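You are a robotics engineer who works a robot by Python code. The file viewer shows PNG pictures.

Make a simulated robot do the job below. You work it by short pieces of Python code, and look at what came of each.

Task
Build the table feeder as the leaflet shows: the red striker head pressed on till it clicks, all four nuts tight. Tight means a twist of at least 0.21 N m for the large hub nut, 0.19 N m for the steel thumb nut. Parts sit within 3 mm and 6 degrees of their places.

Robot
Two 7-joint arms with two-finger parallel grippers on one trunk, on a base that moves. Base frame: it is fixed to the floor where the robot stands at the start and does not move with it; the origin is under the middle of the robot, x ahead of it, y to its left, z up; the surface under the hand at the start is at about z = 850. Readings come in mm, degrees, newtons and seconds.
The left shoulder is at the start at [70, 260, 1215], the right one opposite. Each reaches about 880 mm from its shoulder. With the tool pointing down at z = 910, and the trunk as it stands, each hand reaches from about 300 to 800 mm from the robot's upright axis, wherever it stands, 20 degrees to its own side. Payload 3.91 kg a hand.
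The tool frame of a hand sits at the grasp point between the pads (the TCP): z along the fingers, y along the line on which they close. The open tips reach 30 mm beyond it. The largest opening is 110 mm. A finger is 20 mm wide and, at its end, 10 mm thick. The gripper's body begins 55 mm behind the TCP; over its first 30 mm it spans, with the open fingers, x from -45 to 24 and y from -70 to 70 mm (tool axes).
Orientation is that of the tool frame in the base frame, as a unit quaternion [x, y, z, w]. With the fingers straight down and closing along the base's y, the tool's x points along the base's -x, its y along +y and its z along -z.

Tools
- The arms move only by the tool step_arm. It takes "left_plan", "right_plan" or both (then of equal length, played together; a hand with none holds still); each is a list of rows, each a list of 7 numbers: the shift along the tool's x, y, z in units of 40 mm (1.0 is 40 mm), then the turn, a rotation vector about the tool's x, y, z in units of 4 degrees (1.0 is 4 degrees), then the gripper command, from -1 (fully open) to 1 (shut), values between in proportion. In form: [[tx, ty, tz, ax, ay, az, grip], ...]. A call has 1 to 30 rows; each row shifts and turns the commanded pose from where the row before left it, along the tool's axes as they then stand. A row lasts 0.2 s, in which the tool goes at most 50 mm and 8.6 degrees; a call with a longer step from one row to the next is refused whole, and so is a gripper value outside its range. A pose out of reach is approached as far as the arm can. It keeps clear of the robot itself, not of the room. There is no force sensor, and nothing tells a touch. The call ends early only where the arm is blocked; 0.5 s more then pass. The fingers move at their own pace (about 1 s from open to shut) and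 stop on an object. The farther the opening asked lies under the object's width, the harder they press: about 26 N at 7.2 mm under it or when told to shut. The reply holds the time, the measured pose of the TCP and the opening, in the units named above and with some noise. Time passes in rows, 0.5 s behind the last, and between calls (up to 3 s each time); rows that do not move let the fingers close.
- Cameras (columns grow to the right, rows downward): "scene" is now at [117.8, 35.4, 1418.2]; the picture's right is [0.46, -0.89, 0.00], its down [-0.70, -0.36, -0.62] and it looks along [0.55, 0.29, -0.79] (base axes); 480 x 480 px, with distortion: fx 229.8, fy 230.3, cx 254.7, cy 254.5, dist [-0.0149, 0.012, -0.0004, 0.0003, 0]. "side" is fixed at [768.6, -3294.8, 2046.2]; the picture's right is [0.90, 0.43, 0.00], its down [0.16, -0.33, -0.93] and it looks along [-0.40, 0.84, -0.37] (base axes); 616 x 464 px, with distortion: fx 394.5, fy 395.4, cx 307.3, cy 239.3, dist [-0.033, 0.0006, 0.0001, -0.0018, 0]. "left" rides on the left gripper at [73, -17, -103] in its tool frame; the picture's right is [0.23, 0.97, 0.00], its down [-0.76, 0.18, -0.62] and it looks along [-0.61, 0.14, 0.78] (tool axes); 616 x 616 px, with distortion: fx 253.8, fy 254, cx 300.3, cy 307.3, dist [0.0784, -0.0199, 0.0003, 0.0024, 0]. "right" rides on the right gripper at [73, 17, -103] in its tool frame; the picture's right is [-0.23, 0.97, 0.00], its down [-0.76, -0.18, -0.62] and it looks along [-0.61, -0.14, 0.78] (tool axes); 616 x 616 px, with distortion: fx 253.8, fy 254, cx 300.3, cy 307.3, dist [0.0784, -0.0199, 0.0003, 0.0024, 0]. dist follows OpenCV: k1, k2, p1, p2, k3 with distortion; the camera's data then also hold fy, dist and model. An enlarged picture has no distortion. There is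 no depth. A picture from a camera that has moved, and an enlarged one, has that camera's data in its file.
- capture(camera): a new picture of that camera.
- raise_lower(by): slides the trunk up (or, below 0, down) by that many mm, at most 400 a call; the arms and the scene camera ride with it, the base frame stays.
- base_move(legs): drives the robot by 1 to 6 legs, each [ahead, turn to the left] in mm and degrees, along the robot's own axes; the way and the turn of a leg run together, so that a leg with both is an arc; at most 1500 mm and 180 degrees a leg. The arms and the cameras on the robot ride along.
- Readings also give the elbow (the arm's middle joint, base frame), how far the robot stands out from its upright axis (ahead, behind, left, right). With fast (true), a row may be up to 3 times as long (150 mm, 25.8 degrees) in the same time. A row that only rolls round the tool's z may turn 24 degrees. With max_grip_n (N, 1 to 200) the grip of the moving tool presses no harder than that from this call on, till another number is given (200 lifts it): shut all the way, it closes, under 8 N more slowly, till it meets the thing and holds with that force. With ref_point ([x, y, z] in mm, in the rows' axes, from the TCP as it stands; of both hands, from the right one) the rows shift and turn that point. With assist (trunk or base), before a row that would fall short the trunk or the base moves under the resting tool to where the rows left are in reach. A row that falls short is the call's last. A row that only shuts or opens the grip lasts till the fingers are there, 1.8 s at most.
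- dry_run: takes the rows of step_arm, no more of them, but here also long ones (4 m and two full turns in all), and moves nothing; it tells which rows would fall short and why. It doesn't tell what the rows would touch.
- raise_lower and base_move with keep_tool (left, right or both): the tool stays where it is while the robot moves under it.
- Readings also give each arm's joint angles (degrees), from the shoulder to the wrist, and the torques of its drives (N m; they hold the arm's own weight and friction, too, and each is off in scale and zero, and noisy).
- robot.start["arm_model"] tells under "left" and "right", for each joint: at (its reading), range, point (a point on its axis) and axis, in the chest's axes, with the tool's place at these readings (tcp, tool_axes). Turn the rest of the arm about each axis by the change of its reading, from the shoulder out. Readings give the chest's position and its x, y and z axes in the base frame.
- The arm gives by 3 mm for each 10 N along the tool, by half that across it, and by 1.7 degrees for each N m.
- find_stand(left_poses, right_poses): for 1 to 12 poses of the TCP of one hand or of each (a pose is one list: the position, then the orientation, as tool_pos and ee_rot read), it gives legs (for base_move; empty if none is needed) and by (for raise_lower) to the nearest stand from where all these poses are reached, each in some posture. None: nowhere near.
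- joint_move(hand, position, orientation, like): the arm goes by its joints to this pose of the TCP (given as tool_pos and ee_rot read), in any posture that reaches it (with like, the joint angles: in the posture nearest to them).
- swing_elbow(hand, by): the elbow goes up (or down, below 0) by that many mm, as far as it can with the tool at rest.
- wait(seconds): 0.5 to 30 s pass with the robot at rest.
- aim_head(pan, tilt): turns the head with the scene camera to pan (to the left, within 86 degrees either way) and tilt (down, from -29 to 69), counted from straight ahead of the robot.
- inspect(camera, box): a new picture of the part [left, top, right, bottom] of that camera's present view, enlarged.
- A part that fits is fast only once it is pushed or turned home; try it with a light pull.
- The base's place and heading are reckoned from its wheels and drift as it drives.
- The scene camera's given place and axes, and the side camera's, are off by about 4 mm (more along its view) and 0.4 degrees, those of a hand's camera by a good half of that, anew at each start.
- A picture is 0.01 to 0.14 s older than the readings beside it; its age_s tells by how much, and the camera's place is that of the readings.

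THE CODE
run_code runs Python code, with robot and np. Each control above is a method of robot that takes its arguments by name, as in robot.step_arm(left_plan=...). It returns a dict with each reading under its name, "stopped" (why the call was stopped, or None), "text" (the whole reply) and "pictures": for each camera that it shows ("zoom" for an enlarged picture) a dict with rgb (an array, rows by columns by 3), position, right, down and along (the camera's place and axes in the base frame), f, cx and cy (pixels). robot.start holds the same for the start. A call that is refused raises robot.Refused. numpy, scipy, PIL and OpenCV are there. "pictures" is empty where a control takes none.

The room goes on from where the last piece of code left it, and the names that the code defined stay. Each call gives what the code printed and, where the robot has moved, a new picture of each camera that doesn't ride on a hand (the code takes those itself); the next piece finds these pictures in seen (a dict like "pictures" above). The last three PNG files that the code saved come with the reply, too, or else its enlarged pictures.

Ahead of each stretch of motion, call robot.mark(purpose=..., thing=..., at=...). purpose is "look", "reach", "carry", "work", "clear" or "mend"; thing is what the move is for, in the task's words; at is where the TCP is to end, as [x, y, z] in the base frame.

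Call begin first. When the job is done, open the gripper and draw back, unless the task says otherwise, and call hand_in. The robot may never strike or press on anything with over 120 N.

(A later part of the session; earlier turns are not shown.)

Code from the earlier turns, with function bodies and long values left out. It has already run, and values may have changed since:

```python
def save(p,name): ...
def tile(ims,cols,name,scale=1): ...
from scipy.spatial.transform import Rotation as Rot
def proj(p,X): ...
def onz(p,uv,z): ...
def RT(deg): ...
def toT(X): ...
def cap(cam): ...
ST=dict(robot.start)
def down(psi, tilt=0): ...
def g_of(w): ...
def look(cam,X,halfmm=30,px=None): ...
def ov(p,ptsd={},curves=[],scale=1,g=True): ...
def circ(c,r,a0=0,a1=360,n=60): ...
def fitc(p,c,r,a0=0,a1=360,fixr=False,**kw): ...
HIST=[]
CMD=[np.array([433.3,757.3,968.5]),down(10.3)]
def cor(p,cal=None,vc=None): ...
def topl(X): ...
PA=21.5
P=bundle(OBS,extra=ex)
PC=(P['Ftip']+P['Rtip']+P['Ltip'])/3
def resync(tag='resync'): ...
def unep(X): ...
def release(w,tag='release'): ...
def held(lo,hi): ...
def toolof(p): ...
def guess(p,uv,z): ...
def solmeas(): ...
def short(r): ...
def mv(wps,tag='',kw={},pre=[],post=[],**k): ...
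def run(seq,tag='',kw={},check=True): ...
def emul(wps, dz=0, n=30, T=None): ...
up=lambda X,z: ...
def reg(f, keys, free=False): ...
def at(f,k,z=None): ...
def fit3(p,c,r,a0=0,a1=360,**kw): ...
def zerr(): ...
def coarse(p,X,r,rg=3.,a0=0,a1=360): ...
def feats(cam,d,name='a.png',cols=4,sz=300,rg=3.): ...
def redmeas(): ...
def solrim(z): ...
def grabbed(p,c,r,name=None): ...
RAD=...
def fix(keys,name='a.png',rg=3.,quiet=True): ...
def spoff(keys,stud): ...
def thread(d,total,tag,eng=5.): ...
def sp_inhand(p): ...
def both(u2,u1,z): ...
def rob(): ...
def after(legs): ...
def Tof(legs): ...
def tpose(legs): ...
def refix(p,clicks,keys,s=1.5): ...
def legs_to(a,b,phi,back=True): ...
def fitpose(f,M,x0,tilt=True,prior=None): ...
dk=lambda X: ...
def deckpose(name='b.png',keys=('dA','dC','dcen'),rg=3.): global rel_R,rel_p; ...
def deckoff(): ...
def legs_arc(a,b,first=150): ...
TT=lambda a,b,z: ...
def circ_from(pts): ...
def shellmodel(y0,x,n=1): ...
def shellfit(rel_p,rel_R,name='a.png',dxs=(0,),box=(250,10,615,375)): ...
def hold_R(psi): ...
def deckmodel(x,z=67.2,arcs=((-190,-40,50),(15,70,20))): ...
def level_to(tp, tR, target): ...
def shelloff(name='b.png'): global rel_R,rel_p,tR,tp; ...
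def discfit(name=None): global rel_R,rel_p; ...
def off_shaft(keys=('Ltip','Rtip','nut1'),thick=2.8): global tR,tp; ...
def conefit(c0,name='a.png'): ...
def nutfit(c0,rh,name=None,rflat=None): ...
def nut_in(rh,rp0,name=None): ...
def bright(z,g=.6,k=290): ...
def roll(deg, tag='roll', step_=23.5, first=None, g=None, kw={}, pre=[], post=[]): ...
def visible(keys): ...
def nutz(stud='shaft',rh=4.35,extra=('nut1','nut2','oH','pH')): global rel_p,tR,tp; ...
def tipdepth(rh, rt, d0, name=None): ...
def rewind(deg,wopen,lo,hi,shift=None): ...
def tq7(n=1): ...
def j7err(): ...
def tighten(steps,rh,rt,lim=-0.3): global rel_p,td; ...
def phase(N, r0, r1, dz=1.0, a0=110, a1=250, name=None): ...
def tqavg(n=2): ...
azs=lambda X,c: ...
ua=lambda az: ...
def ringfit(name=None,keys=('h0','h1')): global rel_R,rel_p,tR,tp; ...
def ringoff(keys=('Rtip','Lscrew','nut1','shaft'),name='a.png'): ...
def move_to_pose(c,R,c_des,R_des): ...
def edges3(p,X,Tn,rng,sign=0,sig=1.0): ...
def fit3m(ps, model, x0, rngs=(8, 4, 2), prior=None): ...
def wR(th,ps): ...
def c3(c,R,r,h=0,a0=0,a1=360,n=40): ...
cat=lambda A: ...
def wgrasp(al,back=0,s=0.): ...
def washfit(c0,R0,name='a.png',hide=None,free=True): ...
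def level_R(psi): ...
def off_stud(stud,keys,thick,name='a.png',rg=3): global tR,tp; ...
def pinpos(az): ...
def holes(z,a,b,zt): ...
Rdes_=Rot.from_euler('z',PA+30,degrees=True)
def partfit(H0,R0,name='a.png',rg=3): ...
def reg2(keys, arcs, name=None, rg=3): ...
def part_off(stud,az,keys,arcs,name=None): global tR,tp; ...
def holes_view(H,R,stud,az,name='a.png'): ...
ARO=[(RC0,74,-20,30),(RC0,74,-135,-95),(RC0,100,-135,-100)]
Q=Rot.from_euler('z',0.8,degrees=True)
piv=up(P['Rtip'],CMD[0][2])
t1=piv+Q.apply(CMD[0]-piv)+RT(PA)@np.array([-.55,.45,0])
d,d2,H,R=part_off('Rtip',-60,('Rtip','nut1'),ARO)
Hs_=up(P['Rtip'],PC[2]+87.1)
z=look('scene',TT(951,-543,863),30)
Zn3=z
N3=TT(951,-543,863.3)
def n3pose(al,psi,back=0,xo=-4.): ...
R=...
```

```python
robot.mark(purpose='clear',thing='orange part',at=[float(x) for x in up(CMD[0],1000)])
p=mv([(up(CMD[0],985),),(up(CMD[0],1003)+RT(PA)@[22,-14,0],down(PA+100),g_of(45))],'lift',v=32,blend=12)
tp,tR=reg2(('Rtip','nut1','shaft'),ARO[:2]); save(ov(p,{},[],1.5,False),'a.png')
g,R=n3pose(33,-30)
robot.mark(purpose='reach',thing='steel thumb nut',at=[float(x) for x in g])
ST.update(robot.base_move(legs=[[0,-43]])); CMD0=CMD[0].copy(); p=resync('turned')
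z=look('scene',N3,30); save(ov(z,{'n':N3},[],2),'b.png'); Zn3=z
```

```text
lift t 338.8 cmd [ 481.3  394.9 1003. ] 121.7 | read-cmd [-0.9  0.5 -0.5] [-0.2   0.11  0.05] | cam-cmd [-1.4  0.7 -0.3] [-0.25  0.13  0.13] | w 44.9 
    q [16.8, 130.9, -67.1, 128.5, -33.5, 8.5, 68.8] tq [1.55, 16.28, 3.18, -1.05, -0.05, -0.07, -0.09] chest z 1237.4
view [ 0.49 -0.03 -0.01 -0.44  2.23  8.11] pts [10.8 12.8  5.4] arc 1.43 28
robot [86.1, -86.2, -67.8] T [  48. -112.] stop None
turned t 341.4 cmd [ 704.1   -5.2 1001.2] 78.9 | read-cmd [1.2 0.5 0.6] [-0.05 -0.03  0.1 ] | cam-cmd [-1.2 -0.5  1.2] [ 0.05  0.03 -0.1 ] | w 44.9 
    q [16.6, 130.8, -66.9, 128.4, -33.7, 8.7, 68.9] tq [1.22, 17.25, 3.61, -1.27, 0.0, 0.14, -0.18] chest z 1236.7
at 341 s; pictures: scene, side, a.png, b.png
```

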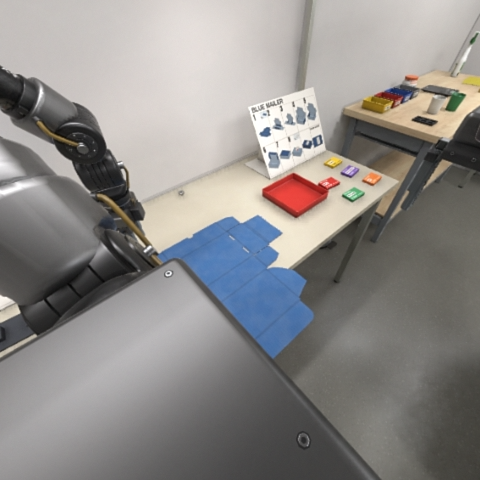

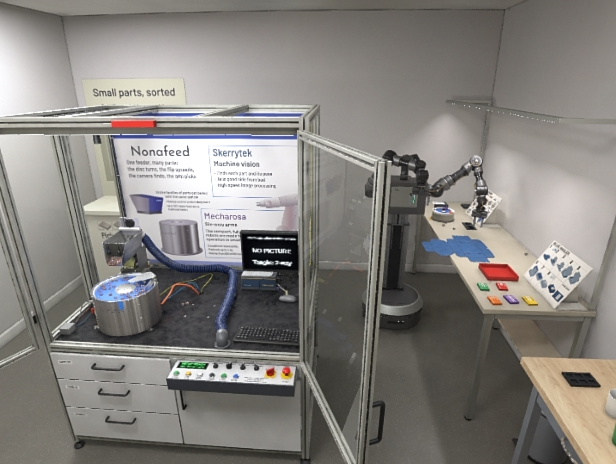

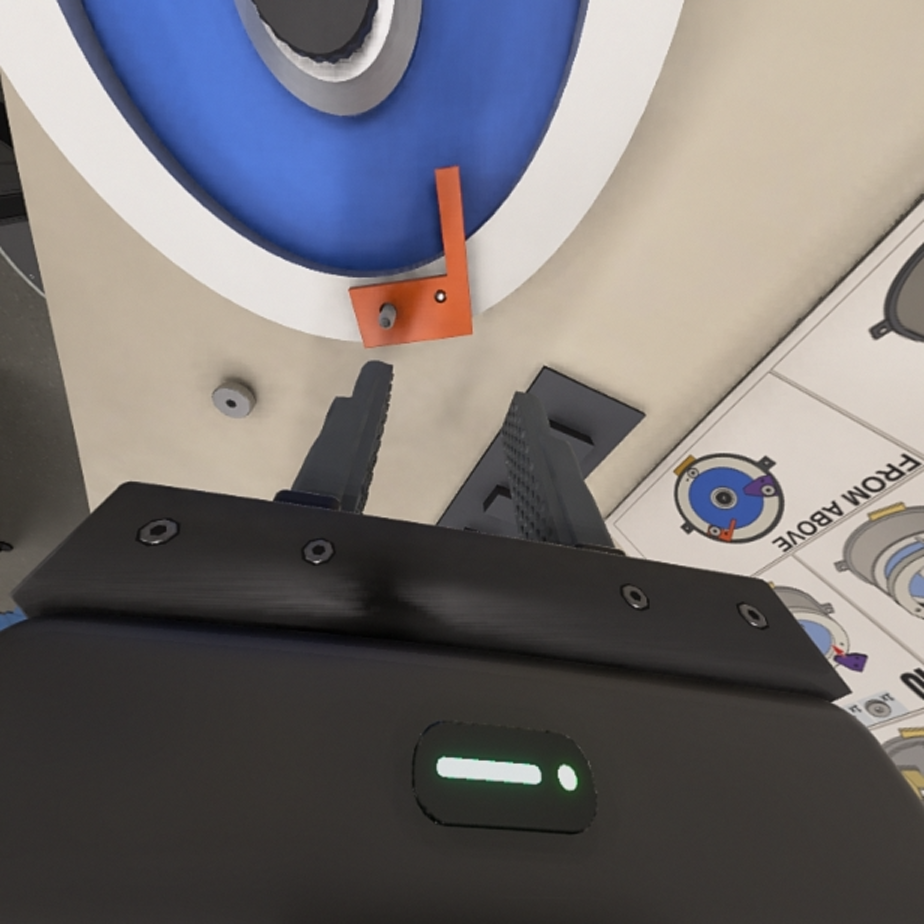

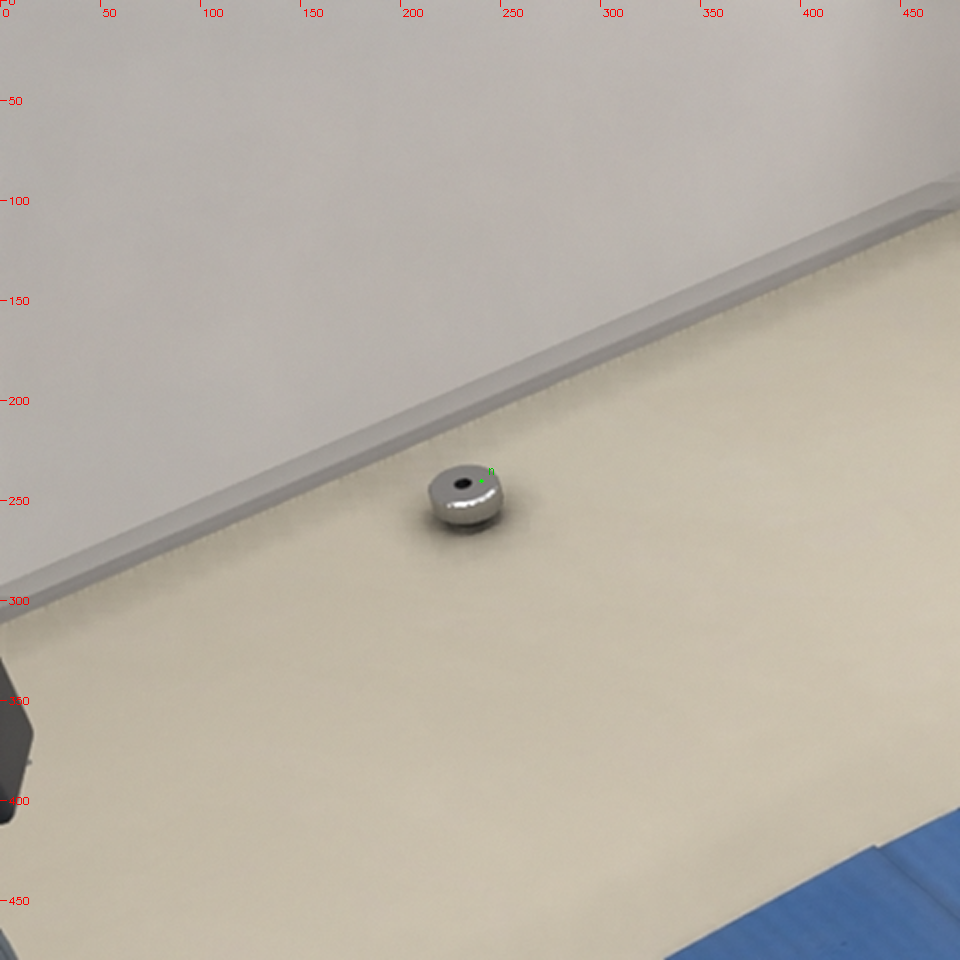

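```python
import inspect as _i
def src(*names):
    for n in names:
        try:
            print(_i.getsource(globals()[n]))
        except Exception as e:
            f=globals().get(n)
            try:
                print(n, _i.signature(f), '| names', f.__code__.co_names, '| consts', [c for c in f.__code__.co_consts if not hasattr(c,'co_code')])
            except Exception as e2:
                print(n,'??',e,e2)
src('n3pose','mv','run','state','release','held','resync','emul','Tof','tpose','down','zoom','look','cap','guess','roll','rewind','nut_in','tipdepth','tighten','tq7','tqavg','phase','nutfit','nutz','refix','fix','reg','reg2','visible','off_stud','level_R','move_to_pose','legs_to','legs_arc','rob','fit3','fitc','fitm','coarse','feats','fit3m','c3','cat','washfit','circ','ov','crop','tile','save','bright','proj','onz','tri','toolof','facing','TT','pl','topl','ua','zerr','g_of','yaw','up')
print(RAD); print(P.keys()); print(N3)
```

```text
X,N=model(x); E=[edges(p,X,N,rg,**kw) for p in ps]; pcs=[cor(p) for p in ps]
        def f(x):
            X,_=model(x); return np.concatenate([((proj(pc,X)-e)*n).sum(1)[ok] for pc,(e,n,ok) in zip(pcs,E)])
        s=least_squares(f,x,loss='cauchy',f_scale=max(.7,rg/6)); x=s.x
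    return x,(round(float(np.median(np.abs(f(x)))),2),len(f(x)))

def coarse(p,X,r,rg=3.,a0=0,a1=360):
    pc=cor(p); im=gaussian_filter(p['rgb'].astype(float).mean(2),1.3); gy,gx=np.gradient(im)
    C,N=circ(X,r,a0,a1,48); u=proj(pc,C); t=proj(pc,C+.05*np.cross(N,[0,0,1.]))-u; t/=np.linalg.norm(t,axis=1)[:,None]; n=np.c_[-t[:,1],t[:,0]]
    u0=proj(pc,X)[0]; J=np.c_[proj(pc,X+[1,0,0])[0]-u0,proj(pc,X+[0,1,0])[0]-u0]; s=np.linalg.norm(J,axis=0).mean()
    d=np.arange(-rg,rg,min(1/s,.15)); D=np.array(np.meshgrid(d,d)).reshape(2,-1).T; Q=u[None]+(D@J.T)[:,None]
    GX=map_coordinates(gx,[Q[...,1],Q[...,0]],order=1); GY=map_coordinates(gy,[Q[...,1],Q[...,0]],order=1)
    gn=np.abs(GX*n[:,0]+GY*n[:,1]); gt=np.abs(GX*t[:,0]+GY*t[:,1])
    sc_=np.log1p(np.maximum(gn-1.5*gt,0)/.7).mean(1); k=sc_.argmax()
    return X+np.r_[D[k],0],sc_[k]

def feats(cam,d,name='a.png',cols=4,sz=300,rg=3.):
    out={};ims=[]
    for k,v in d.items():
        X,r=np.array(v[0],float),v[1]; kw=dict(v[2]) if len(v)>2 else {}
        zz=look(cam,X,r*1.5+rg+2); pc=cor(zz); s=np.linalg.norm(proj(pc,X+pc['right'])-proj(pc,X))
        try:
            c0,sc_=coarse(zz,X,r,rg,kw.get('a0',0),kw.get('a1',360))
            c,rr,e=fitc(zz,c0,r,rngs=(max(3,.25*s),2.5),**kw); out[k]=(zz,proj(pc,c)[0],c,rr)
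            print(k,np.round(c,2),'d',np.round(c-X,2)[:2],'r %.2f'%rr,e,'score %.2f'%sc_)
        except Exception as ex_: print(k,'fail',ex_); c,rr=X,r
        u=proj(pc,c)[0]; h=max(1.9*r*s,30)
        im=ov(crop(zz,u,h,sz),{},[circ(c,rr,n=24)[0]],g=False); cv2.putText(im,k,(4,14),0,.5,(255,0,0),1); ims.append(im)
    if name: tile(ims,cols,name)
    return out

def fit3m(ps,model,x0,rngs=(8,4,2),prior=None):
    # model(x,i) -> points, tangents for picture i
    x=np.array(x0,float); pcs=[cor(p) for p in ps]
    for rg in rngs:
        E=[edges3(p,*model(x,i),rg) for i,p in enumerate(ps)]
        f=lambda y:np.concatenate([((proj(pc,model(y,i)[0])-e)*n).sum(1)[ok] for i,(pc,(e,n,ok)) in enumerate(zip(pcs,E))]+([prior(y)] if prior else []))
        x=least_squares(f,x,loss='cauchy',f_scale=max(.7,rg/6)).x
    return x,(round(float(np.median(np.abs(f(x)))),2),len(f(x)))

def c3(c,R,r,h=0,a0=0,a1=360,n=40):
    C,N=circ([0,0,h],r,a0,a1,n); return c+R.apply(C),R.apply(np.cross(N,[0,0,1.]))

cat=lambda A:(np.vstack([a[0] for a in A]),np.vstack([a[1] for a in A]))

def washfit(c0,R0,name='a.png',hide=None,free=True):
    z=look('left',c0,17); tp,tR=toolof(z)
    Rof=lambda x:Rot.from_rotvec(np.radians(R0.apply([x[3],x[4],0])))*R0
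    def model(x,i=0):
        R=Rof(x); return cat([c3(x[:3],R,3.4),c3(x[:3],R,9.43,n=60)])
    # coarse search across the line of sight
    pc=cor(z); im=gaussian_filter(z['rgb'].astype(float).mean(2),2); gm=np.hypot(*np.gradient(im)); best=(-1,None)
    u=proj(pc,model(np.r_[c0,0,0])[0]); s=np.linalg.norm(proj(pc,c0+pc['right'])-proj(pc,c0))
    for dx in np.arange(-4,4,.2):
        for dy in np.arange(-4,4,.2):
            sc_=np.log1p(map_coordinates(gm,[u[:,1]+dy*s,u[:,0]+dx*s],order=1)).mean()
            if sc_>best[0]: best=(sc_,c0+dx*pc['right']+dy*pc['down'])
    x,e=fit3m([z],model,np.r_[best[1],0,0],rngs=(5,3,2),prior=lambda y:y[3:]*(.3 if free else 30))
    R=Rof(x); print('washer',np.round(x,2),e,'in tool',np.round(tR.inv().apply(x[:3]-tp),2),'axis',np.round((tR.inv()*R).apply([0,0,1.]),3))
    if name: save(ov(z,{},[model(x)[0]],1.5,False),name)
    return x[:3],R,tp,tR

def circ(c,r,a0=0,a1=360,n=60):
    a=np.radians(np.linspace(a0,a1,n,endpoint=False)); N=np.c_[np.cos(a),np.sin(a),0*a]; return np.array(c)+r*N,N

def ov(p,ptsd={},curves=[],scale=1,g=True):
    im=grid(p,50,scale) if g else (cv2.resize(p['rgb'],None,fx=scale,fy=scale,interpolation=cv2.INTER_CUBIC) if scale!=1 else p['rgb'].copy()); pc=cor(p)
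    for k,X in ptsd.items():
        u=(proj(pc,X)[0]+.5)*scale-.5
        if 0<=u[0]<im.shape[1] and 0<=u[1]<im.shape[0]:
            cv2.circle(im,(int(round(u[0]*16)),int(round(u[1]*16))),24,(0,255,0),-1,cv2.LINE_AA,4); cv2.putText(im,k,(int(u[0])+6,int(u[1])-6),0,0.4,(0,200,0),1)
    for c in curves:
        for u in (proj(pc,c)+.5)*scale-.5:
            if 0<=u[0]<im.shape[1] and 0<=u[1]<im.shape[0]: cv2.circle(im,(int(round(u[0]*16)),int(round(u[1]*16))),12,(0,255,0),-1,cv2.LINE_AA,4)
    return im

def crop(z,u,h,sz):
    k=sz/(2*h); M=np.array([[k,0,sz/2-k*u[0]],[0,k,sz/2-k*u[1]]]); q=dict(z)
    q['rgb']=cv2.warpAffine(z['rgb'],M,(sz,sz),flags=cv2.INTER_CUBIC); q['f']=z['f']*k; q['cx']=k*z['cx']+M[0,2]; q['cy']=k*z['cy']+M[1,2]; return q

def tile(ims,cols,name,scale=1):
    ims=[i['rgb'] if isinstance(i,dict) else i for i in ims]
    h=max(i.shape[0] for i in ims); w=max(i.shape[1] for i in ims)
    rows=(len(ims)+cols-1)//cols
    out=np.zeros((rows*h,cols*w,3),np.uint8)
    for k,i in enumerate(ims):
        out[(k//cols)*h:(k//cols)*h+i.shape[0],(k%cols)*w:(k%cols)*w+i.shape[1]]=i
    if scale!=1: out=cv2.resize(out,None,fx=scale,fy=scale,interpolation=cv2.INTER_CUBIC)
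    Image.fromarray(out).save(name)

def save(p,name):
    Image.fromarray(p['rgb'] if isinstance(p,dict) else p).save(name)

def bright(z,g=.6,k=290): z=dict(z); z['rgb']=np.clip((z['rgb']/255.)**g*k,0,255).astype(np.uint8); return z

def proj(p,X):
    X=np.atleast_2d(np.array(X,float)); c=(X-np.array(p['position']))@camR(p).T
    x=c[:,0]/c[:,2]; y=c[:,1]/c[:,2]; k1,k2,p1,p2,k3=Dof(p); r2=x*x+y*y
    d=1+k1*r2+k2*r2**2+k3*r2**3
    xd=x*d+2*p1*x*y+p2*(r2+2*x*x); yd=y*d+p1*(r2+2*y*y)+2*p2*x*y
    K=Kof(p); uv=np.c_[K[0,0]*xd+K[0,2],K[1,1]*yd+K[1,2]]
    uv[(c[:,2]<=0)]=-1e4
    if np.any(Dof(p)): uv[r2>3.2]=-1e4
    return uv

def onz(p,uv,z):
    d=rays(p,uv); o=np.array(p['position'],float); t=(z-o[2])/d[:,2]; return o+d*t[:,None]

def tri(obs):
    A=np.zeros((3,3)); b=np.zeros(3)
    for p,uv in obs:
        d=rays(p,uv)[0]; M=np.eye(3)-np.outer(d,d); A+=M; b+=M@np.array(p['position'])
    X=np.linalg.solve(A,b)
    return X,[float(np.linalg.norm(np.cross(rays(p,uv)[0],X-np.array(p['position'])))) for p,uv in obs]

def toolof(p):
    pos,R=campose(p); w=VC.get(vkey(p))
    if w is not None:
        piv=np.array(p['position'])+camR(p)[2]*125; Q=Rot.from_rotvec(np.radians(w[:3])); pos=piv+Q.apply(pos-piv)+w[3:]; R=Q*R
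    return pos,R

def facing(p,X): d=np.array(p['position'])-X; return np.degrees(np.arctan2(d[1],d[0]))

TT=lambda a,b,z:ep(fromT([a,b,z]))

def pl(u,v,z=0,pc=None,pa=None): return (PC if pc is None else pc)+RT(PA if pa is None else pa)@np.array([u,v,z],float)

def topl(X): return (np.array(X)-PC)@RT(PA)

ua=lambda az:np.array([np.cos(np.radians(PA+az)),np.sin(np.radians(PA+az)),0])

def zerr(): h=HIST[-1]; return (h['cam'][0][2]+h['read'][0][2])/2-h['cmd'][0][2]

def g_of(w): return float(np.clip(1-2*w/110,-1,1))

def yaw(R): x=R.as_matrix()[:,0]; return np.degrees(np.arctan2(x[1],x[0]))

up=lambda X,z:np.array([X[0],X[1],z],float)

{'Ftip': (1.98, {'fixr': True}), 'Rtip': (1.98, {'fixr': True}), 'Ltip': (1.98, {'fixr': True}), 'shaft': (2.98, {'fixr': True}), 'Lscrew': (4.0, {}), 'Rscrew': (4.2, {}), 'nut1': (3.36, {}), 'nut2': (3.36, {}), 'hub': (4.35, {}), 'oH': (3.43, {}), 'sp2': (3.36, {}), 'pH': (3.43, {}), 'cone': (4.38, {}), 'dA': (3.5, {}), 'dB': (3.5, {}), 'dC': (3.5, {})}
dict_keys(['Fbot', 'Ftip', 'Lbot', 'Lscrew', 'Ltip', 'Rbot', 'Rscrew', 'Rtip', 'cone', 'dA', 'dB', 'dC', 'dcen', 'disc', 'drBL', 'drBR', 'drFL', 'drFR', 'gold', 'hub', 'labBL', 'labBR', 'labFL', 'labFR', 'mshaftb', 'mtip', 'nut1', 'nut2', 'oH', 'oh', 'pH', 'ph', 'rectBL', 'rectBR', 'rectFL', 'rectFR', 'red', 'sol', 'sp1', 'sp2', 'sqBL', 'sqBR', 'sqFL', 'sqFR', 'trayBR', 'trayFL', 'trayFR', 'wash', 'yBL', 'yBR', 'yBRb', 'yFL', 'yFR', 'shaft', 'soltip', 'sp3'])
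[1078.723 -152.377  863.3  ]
at 341 s; pictures: none, as the robot has not moved
```

```python
N3=guess(Zn3,[231.5,241.5],863.3); print(N3, toT(unep(N3)))
z=look('scene',N3,60); s=cap('scene')
tile([ov(z,{'N3':N3},[],1.3,False),ov(s,{'N3':N3},[],1.3,False)],2,'a.png')
l=cap('left'); save(ov(l,{'N3':N3},[],1.3,False),'b.png')
for al in (28,33,38):
  for psi in (-30,-20,-10):
    g,R=n3pose(al,psi); b,_=n3pose(al,psi,25)
    print(al,psi,np.round(g,1),emul([(TT(740,-400,1000),down(PA-5,16)),(b+[0,0,25],R),(g,R)]))
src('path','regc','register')
```

```text
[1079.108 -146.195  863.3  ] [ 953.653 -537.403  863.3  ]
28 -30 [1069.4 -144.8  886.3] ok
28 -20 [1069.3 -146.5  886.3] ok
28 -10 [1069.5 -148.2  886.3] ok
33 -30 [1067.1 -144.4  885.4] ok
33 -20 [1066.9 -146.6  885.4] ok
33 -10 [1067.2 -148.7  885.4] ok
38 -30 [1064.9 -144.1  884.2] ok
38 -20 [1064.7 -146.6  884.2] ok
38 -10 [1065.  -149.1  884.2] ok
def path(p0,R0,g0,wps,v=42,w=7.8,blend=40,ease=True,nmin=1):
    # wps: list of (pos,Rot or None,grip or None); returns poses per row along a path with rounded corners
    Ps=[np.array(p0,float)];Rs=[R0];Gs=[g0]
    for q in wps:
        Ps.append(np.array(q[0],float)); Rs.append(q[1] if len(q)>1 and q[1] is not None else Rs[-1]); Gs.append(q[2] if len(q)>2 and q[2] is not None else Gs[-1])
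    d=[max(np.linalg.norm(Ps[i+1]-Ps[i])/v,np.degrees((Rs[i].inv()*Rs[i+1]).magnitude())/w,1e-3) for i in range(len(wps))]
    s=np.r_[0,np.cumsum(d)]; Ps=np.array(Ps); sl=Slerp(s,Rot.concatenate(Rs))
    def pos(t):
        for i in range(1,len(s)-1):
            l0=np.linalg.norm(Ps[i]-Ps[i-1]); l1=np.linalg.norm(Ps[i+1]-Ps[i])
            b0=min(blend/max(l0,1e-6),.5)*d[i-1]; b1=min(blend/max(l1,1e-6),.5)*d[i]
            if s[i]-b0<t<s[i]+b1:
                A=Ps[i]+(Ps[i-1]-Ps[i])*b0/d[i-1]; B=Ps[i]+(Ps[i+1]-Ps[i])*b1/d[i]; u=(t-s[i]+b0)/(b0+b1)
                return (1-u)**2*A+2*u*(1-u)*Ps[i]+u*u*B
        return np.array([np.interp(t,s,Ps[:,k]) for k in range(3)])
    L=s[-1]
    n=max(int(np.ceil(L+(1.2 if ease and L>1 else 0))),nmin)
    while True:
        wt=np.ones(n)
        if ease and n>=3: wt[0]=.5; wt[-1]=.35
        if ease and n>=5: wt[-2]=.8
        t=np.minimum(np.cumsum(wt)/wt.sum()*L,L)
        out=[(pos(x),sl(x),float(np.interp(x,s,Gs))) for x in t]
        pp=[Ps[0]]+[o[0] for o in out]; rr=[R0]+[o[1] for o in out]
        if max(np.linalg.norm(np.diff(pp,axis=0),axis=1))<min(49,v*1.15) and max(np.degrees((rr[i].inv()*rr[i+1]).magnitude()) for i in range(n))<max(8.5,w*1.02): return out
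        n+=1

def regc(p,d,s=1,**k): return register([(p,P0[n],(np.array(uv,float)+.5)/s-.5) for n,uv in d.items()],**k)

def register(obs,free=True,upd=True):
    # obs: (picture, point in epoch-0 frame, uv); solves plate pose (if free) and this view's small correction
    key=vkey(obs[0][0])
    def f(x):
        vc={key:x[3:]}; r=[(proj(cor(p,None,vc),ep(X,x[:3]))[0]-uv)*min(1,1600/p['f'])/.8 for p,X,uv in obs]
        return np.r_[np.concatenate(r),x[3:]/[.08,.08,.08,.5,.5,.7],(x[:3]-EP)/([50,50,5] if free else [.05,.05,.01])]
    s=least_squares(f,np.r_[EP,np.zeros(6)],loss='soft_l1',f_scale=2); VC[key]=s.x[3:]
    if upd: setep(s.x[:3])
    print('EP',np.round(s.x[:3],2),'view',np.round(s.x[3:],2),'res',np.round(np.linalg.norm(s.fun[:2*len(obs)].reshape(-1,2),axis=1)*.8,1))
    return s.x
at 341 s; pictures: scene, side, a.png, b.png
```

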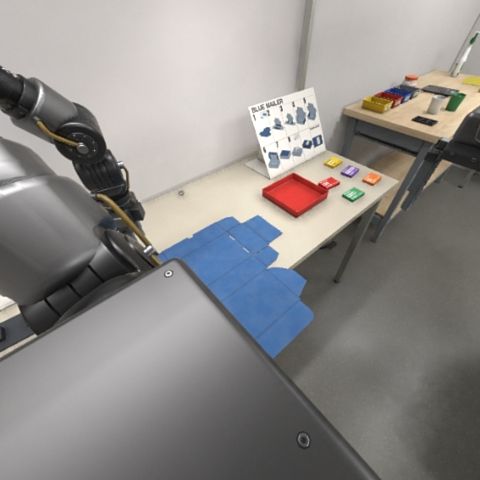

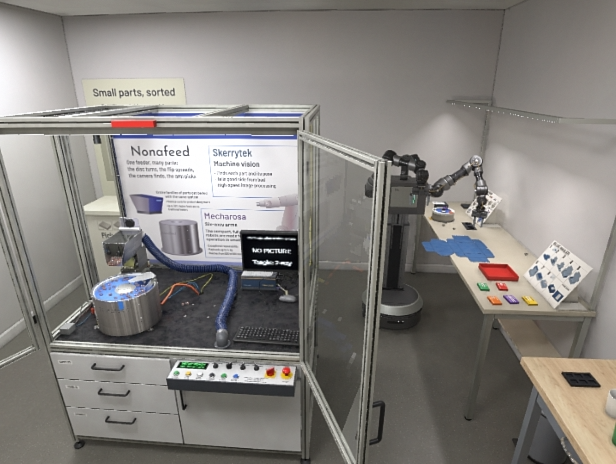

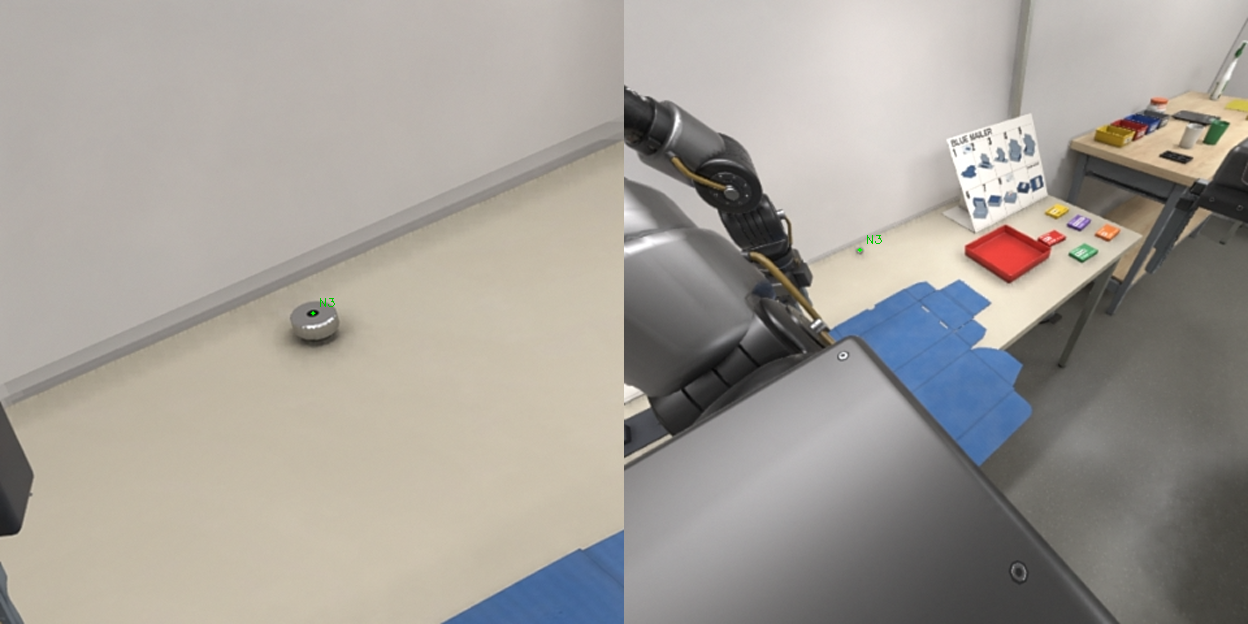

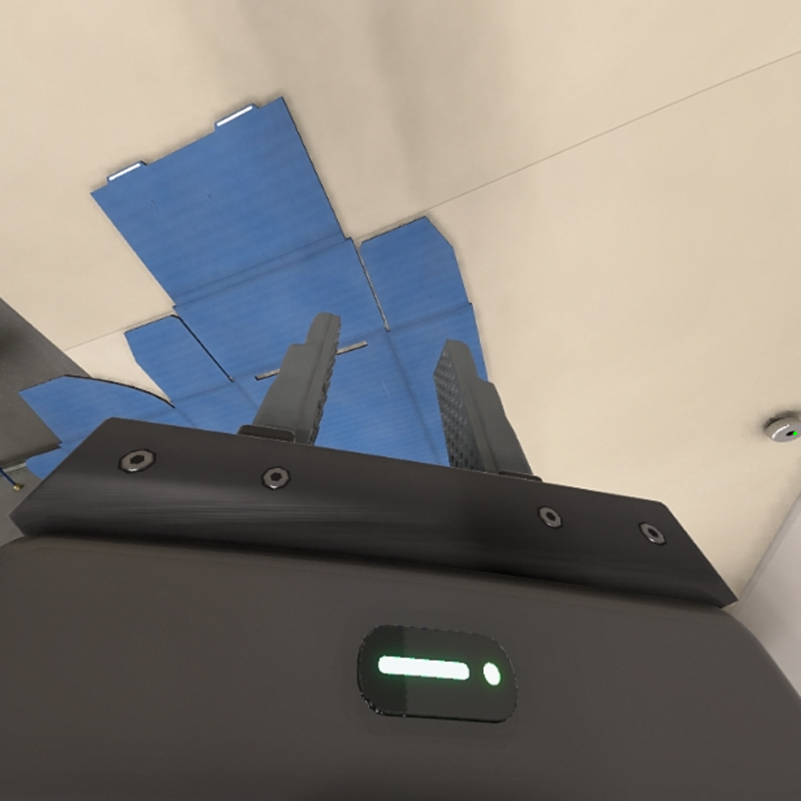

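```python
al,psi=30,-25
g,R=n3pose(al,psi); hov=g-R.apply([0,0,12])+[0,0,24]
print(emul([(TT(740,-400,1000),down(PA-5,16)),(hov,R),(g,R)]))
robot.mark(purpose='reach',thing='steel thumb nut',at=[float(x) for x in g])
p=mv([(TT(740,-400,1000),down(PA-5,16)),(hov,R)],'hover nut3',blend=90)
z=look('left',N3,28)
tile([ov(p,{'N3':N3},[],1,False),ov(z,{'N3':N3},[circ(N3,3.36)[0]],1,False)],2,'a.png')
```

```text
ok
hover nut3 t 346.5 cmd [1062.4 -145.2  920.4] -3.3 | read-cmd [ 0.6 -1.4  0.7] [ 0.19 -0.27 -0.08] | cam-cmd [ 0.4 -2.   1.3] [ 0.2  -0.14 -0.07] | w 44.9 
    q [40.4, 70.9, -20.8, 38.5, -57.9, -33.4, -83.9] tq [11.82, 18.48, 4.77, 3.98, 0.99, -0.12, -0.11] chest z 1236.4
at 347 s; pictures: scene, side, a.png
```

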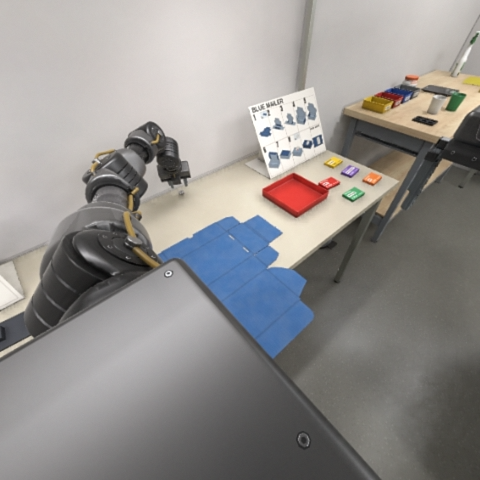

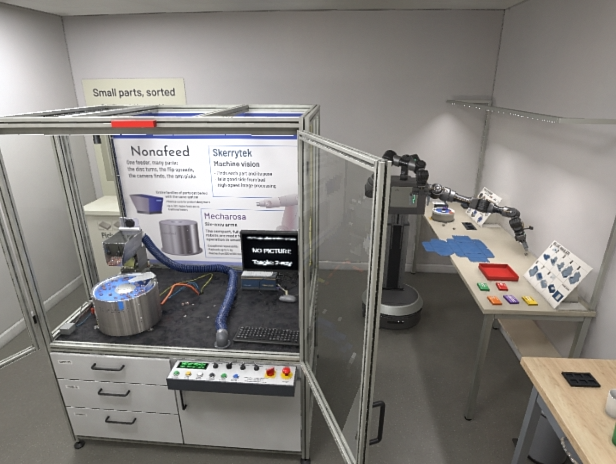

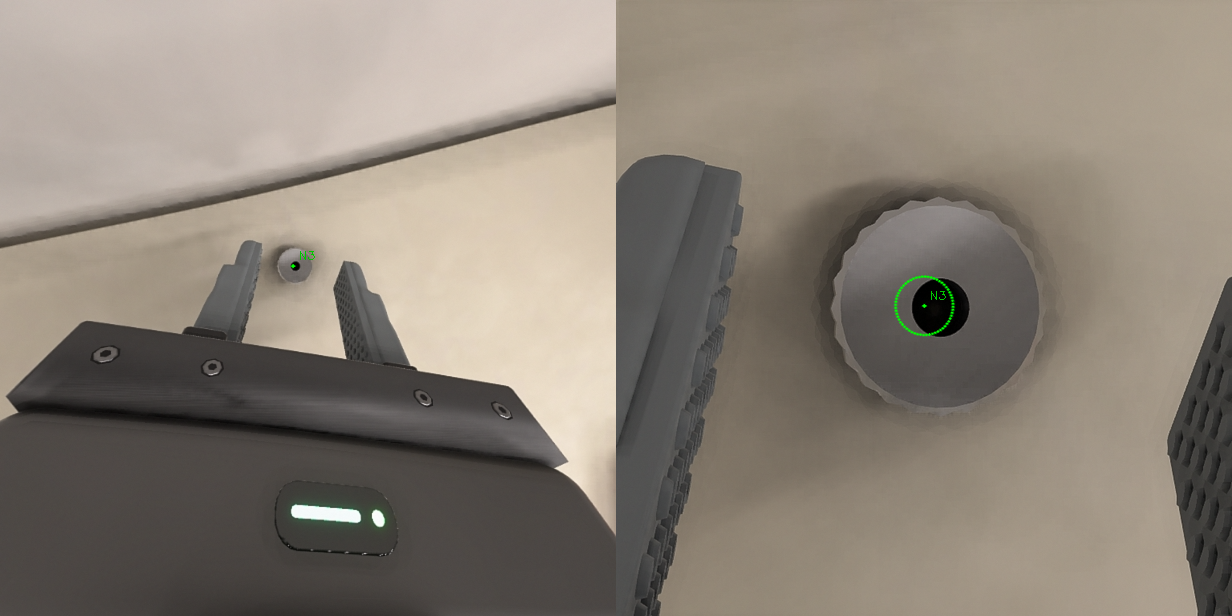

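```python
z=look('left',N3,20); tp,tR=toolof(z)
c1,_=coarse(z,N3,3.36,4); c2,r2,e=fitc(z,c1,3.36,rngs=(5,3,2)); print(c2,r2,e)
c3_,r3,e=fitc(z,c2,11.4,rngs=(6,3,2)); print(c3_,r3,e)
print('in tool',tR.inv().apply(c2-tp))
save(ov(z,{},[circ(c2,r2)[0],circ(c3_,r3)[0],circ(c2,12.5)[0]],1.5,False),'a.png')
# side view of the same from the scene camera
zs=look('scene',c2,30); save(ov(zs,{'c':c2},[circ(c2,11.4)[0],circ(c2-[0,0,8],12.5,90,270)[0],circ(c2-[0,0,12.7],6.5,90,270)[0]],1.5,False),'b.png')
print(P['nut1'],P['nut2'])
```

```text
[1079.164 -148.116  863.3  ] 3.3486211916256976 (0.02, 60)
[1079.162 -148.102  863.3  ] 11.642359053915659 (0.04, 58)
in tool [-15.07    0.173  58.79 ]
[417.378 239.673 863.261] [514.791 185.423 863.266]
at 347 s; pictures: a.png, b.png
```

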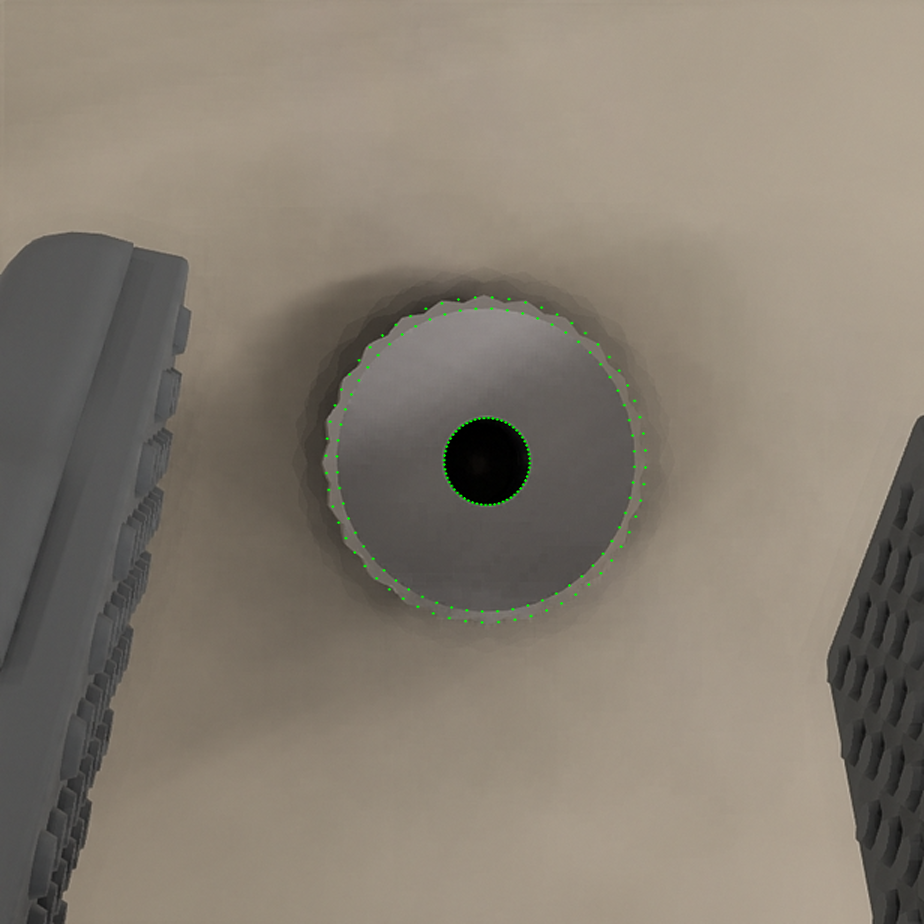

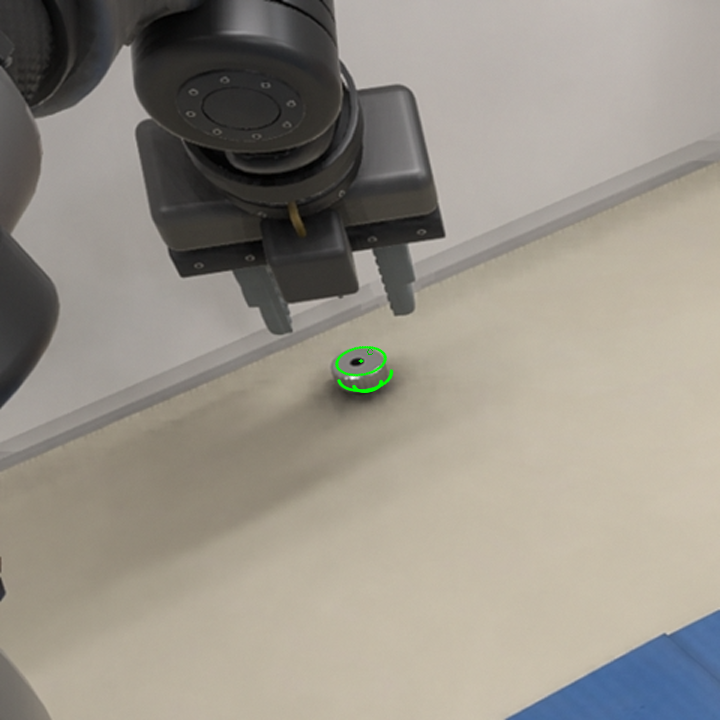

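```python
N3=c2.copy()
d=tR.apply(tR.inv().apply(c2-tp)-[-2,0,25.0]); tgt=CMD[0]+d; print(d,tgt)
robot.mark(purpose='reach',thing='steel thumb nut',at=[float(x) for x in tgt])
p=mv([(tgt,None,g_of(38))],'at nut3',v=20)
z=look('left',N3,20); tp,tR=toolof(z)
c1,_=coarse(z,N3,3.36,4); c2,r2,e=fitc(z,c1,3.36,rngs=(5,3,2)); c3_,r3,e3=fitc(z,c2,11.6,rngs=(6,3,2)); print(c2,r2,e,r3,e3)
rr=tR.inv().apply(c2-tp); print('in tool',rr)
save(ov(z,{},[circ(c2,r2)[0],circ(c3_,r3)[0]],1.2,False),'a.png')
if abs(rr[1])<2 and abs(rr[0]+2)<3 and 22<rr[2]<26.5:
    mv([],'close',post=[1.0]); held(19,28)
    z=look('left',N3,20); save(z,'b.png')
```

```text
[  5.646  -0.374 -35.785] [1067.997 -145.602  884.589]
at nut3 t 348.2 cmd [1068.  -145.6  884.6] -3.3 | read-cmd [ 1.9 -1.7  1.5] [ 0.19 -0.16 -0.08] | cam-cmd [-0.3 -2.1  2.4] [ 0.19  0.01 -0.11] | w 38.0 
    q [41.9, 67.5, -23.0, 30.9, -51.8, -30.9, -90.2] tq [12.1, 18.32, 3.76, 4.11, 0.81, 0.0, -0.11] chest z 1236.4
[1078.915 -147.841  863.3  ] 3.355942797806976 (0.02, 60) 11.652866444526797 (0.12, 52)
in tool [-2.093 -0.461 26.096]
close t 349.4 cmd [1068.  -145.6  884.6] -3.3 | read-cmd [ 0.2 -2.6  0.9] [ 0.19 -0.16 -0.08] | cam-cmd [ 0.  -3.2  1.9] [ 0.22 -0.02 -0.09] | w 23.5 
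    q [41.6, 67.5, -22.9, 31.3, -51.9, -30.9, -89.8] tq [11.25, 17.76, 3.8, 3.61, 0.58, 0.16, -0.11] chest z 1236.4
at 349 s; pictures: scene, side, a.png, b.png
```

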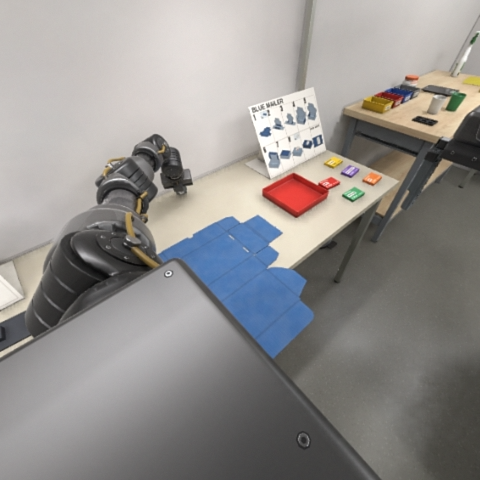

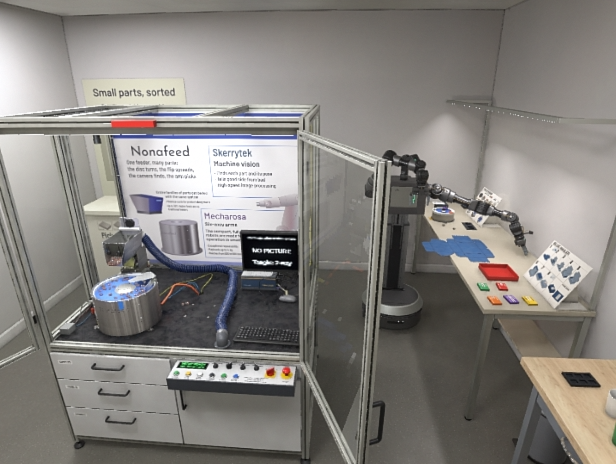

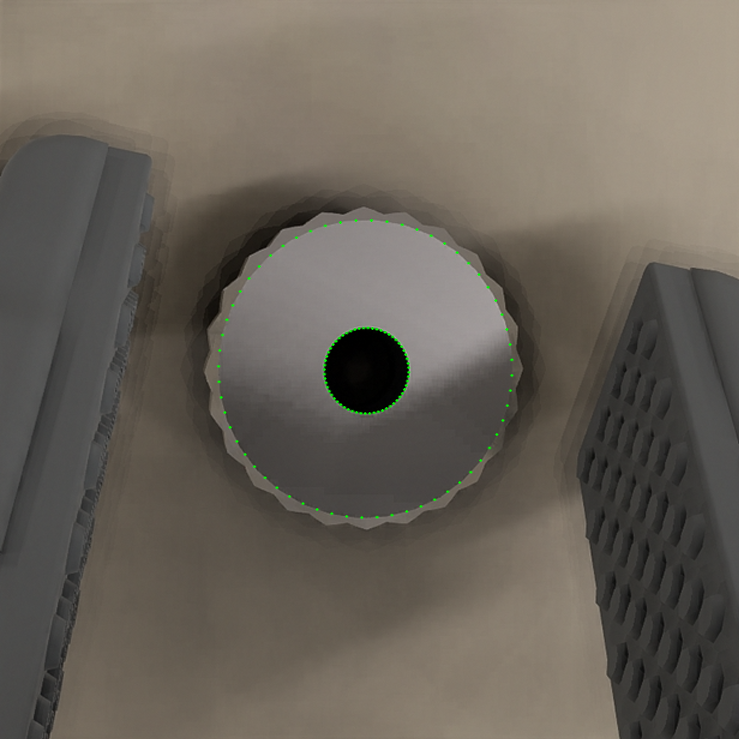

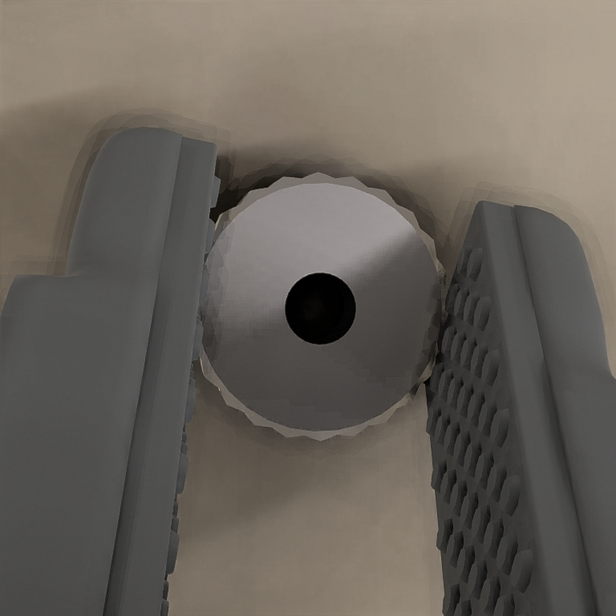

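```python
z=look('left',N3,20); tp,tR=toolof(z)
c2,r2,e=fitc(z,c2,3.36,rngs=(8,5,3,2)); c3_,r3,e3=fitc(z,c2,11.65,rngs=(4,2)); print(c2,r2,e,c3_,r3,e3)
rel_p=tR.inv().apply(c2-tp); rel_R=tR.inv(); print(rel_p, rel_R.apply([0,0,1.]))
print({k:np.round(toT(unep(P[k])),1) for k in ('Ftip','Ltip','Rtip','shaft','nut1','nut2')},PA,PC)
print([(h['tag'],h['chest'][2],h['q']) for h in HIST if h['tag'] in('tighten','back')][:3])
def test(legs,dz=0):
    T=Tof(legs); h=after(legs)[1]; print(legs,tpose(legs))
    p0,h0=rob(); carry=T(TT(500,200,1040),down(PA+20,30))
    pre=[(CMD[0]+[0,0,40],CMD[1]),carry]
    global_pre=emul(pre); 
    Ti=Tof(legs); out=[]
    inv=lambda X,R:(X,R)
    base=[(CMD[0]+[0,0,40],CMD[1]),carry]
    def W(*ps): return base+[T(*q) for q in ps]
    L,F,Rr,n1,n2=P['Ltip'],P['Ftip'],P['Rtip'],P['nut1'],P['nut2']; D=down(PA+20)
    out.append(emul(W((L+[-12,0,50],down(PA+20,30)),(L+[-12,0,25],None),(L+[0,0,25],D))))
    out.append(emul(W((L+[0,0,50],D),(up(n2,1000),D),(n2+[0,0,20],D))))
    out.append(emul(W((L+[0,0,50],D),(up(n1,1000),D),(n1+[0,0,20],D))))
    out.append(emul(W((L+[0,0,50],D),(Rr+[0,0,50],D),(Rr+[0,0,20],D))))
    out.append(emul(W((L+[0,0,50],D),(F+[0,0,50],D),(F+[0,0,20],D))))
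    print('   ',global_pre,out)
for legs in ([[0,59.5],[-200,-25]],[[0,44.5],[-200,0]],[[0,49.5],[-200,0]],[[0,39.5],[-260,0]],[[-100,60],[-140,-15]]):
    test(legs)
```

```text
[1079.135 -149.25   863.3  ] 3.348475863267835 (0.01, 60) [1079.138 -149.25   863.3  ] 11.62433941515165 (0.17, 54)
[-2.    -0.169 25.676] [ 0.5   -0.004 -0.866]
{'Ftip': array([437.3, 271.9, 950.7]), 'Ltip': array([566.5, 346.2, 950.7]), 'Rtip': array([566.2, 197.2, 950.7]), 'shaft': array([523.5, 271.4, 947.5]), 'nut1': array([482.5,  66.6, 863.3]), 'nut2': array([552.8, -20. , 863.3])} 21.695572739420466 [379.111 445.356 850.668]
[('back', 1193.1, [30.7, 140.6, -89.8, 129.7, -31.3, 9.5, 161.4]), ('back', 1193.1, [31.2, 140.6, -89.8, 129.6, -31.6, 9.5, 161.4]), ('back', 1193.1, [30.3, 140.4, -89.7, 130.0, -31.1, 9.1, 162.6])]
[[0, 59.5], [-200, -25]] (array([-92.,  21.]), np.float64(-55.0), 'shoulder', array([161., 113.]))
    [1](row 27: joint 4 at its end (1 is at the shoulder); short by 11.0 mm and 0.0 deg ['[1, 2](row 18: joint 4 at its end (1 is at the shoulder); short by 24.0 mm and 1.0 deg', '[1](row 11: joint 4 at its end (1 is at the shoulder); short by 27.0 mm and 1.0 deg', '[1](row 12: joint 4 at its end (1 is at the shoulder); short by 26.0 mm and 1.0 deg', '[1](row 15: joint 4 at its end (1 is at the shoulder); short by 25.0 mm and 1.0 deg', '[1](row 15: joint 4 at its end (1 is at the shoulder); short by 25.0 mm and 1.0 deg']
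[[0, 44.5], [-200, 0]] (array([-87.,  29.]), np.float64(-45.0), 'shoulder', array([146., 163.]))
    [1](row 28: joint 2, 4 at its end (1 is at the shoulder); short by 17.0 mm and 0.0  ['[1, 2](row 18: joint 4 at its end (1 is at the shoulder); short by 22.0 mm and 0.0 deg', '[1](row 11: joint 4 at its end (1 is at the shoulder); short by 19.0 mm and 0.0 deg', '[1](row 12: joint 4 at its end (1 is at the shoulder); short by 17.0 mm and 0.0 deg', '[1](row 15: joint 4 at its end (1 is at the shoulder); short by 17.0 mm and 0.0 deg', '[1](row 15: joint 4 at its end (1 is at the shoulder); short by 17.0 mm and 0.0 deg']
[[0, 49.5], [-200, 0]] (array([-99.,  16.]), np.float64(-40.0), 'shoulder', array([122., 170.]))
    ok ['ok', '[4](row 26: joint 1, 2 at its end (1 is at the shoulder); short by 7.0 mm and 0.0 d', 'ok', 'ok', 'ok']
[[0, 39.5], [-260, 0]] (array([-113.,   86.]), np.float64(-50.0), 'shoulder', array([131., 200.]))
    ok ['ok', 'ok', 'ok', 'ok', 'ok']
[[-100, 60], [-140, -15]] (array([-106.,   54.]), np.float64(-44.5), 'shoulder', array([127., 190.]))
    ok ['ok', 'ok', 'ok', 'ok', 'ok']
at 349 s; pictures: scene, side, 2271_zoom.png
```

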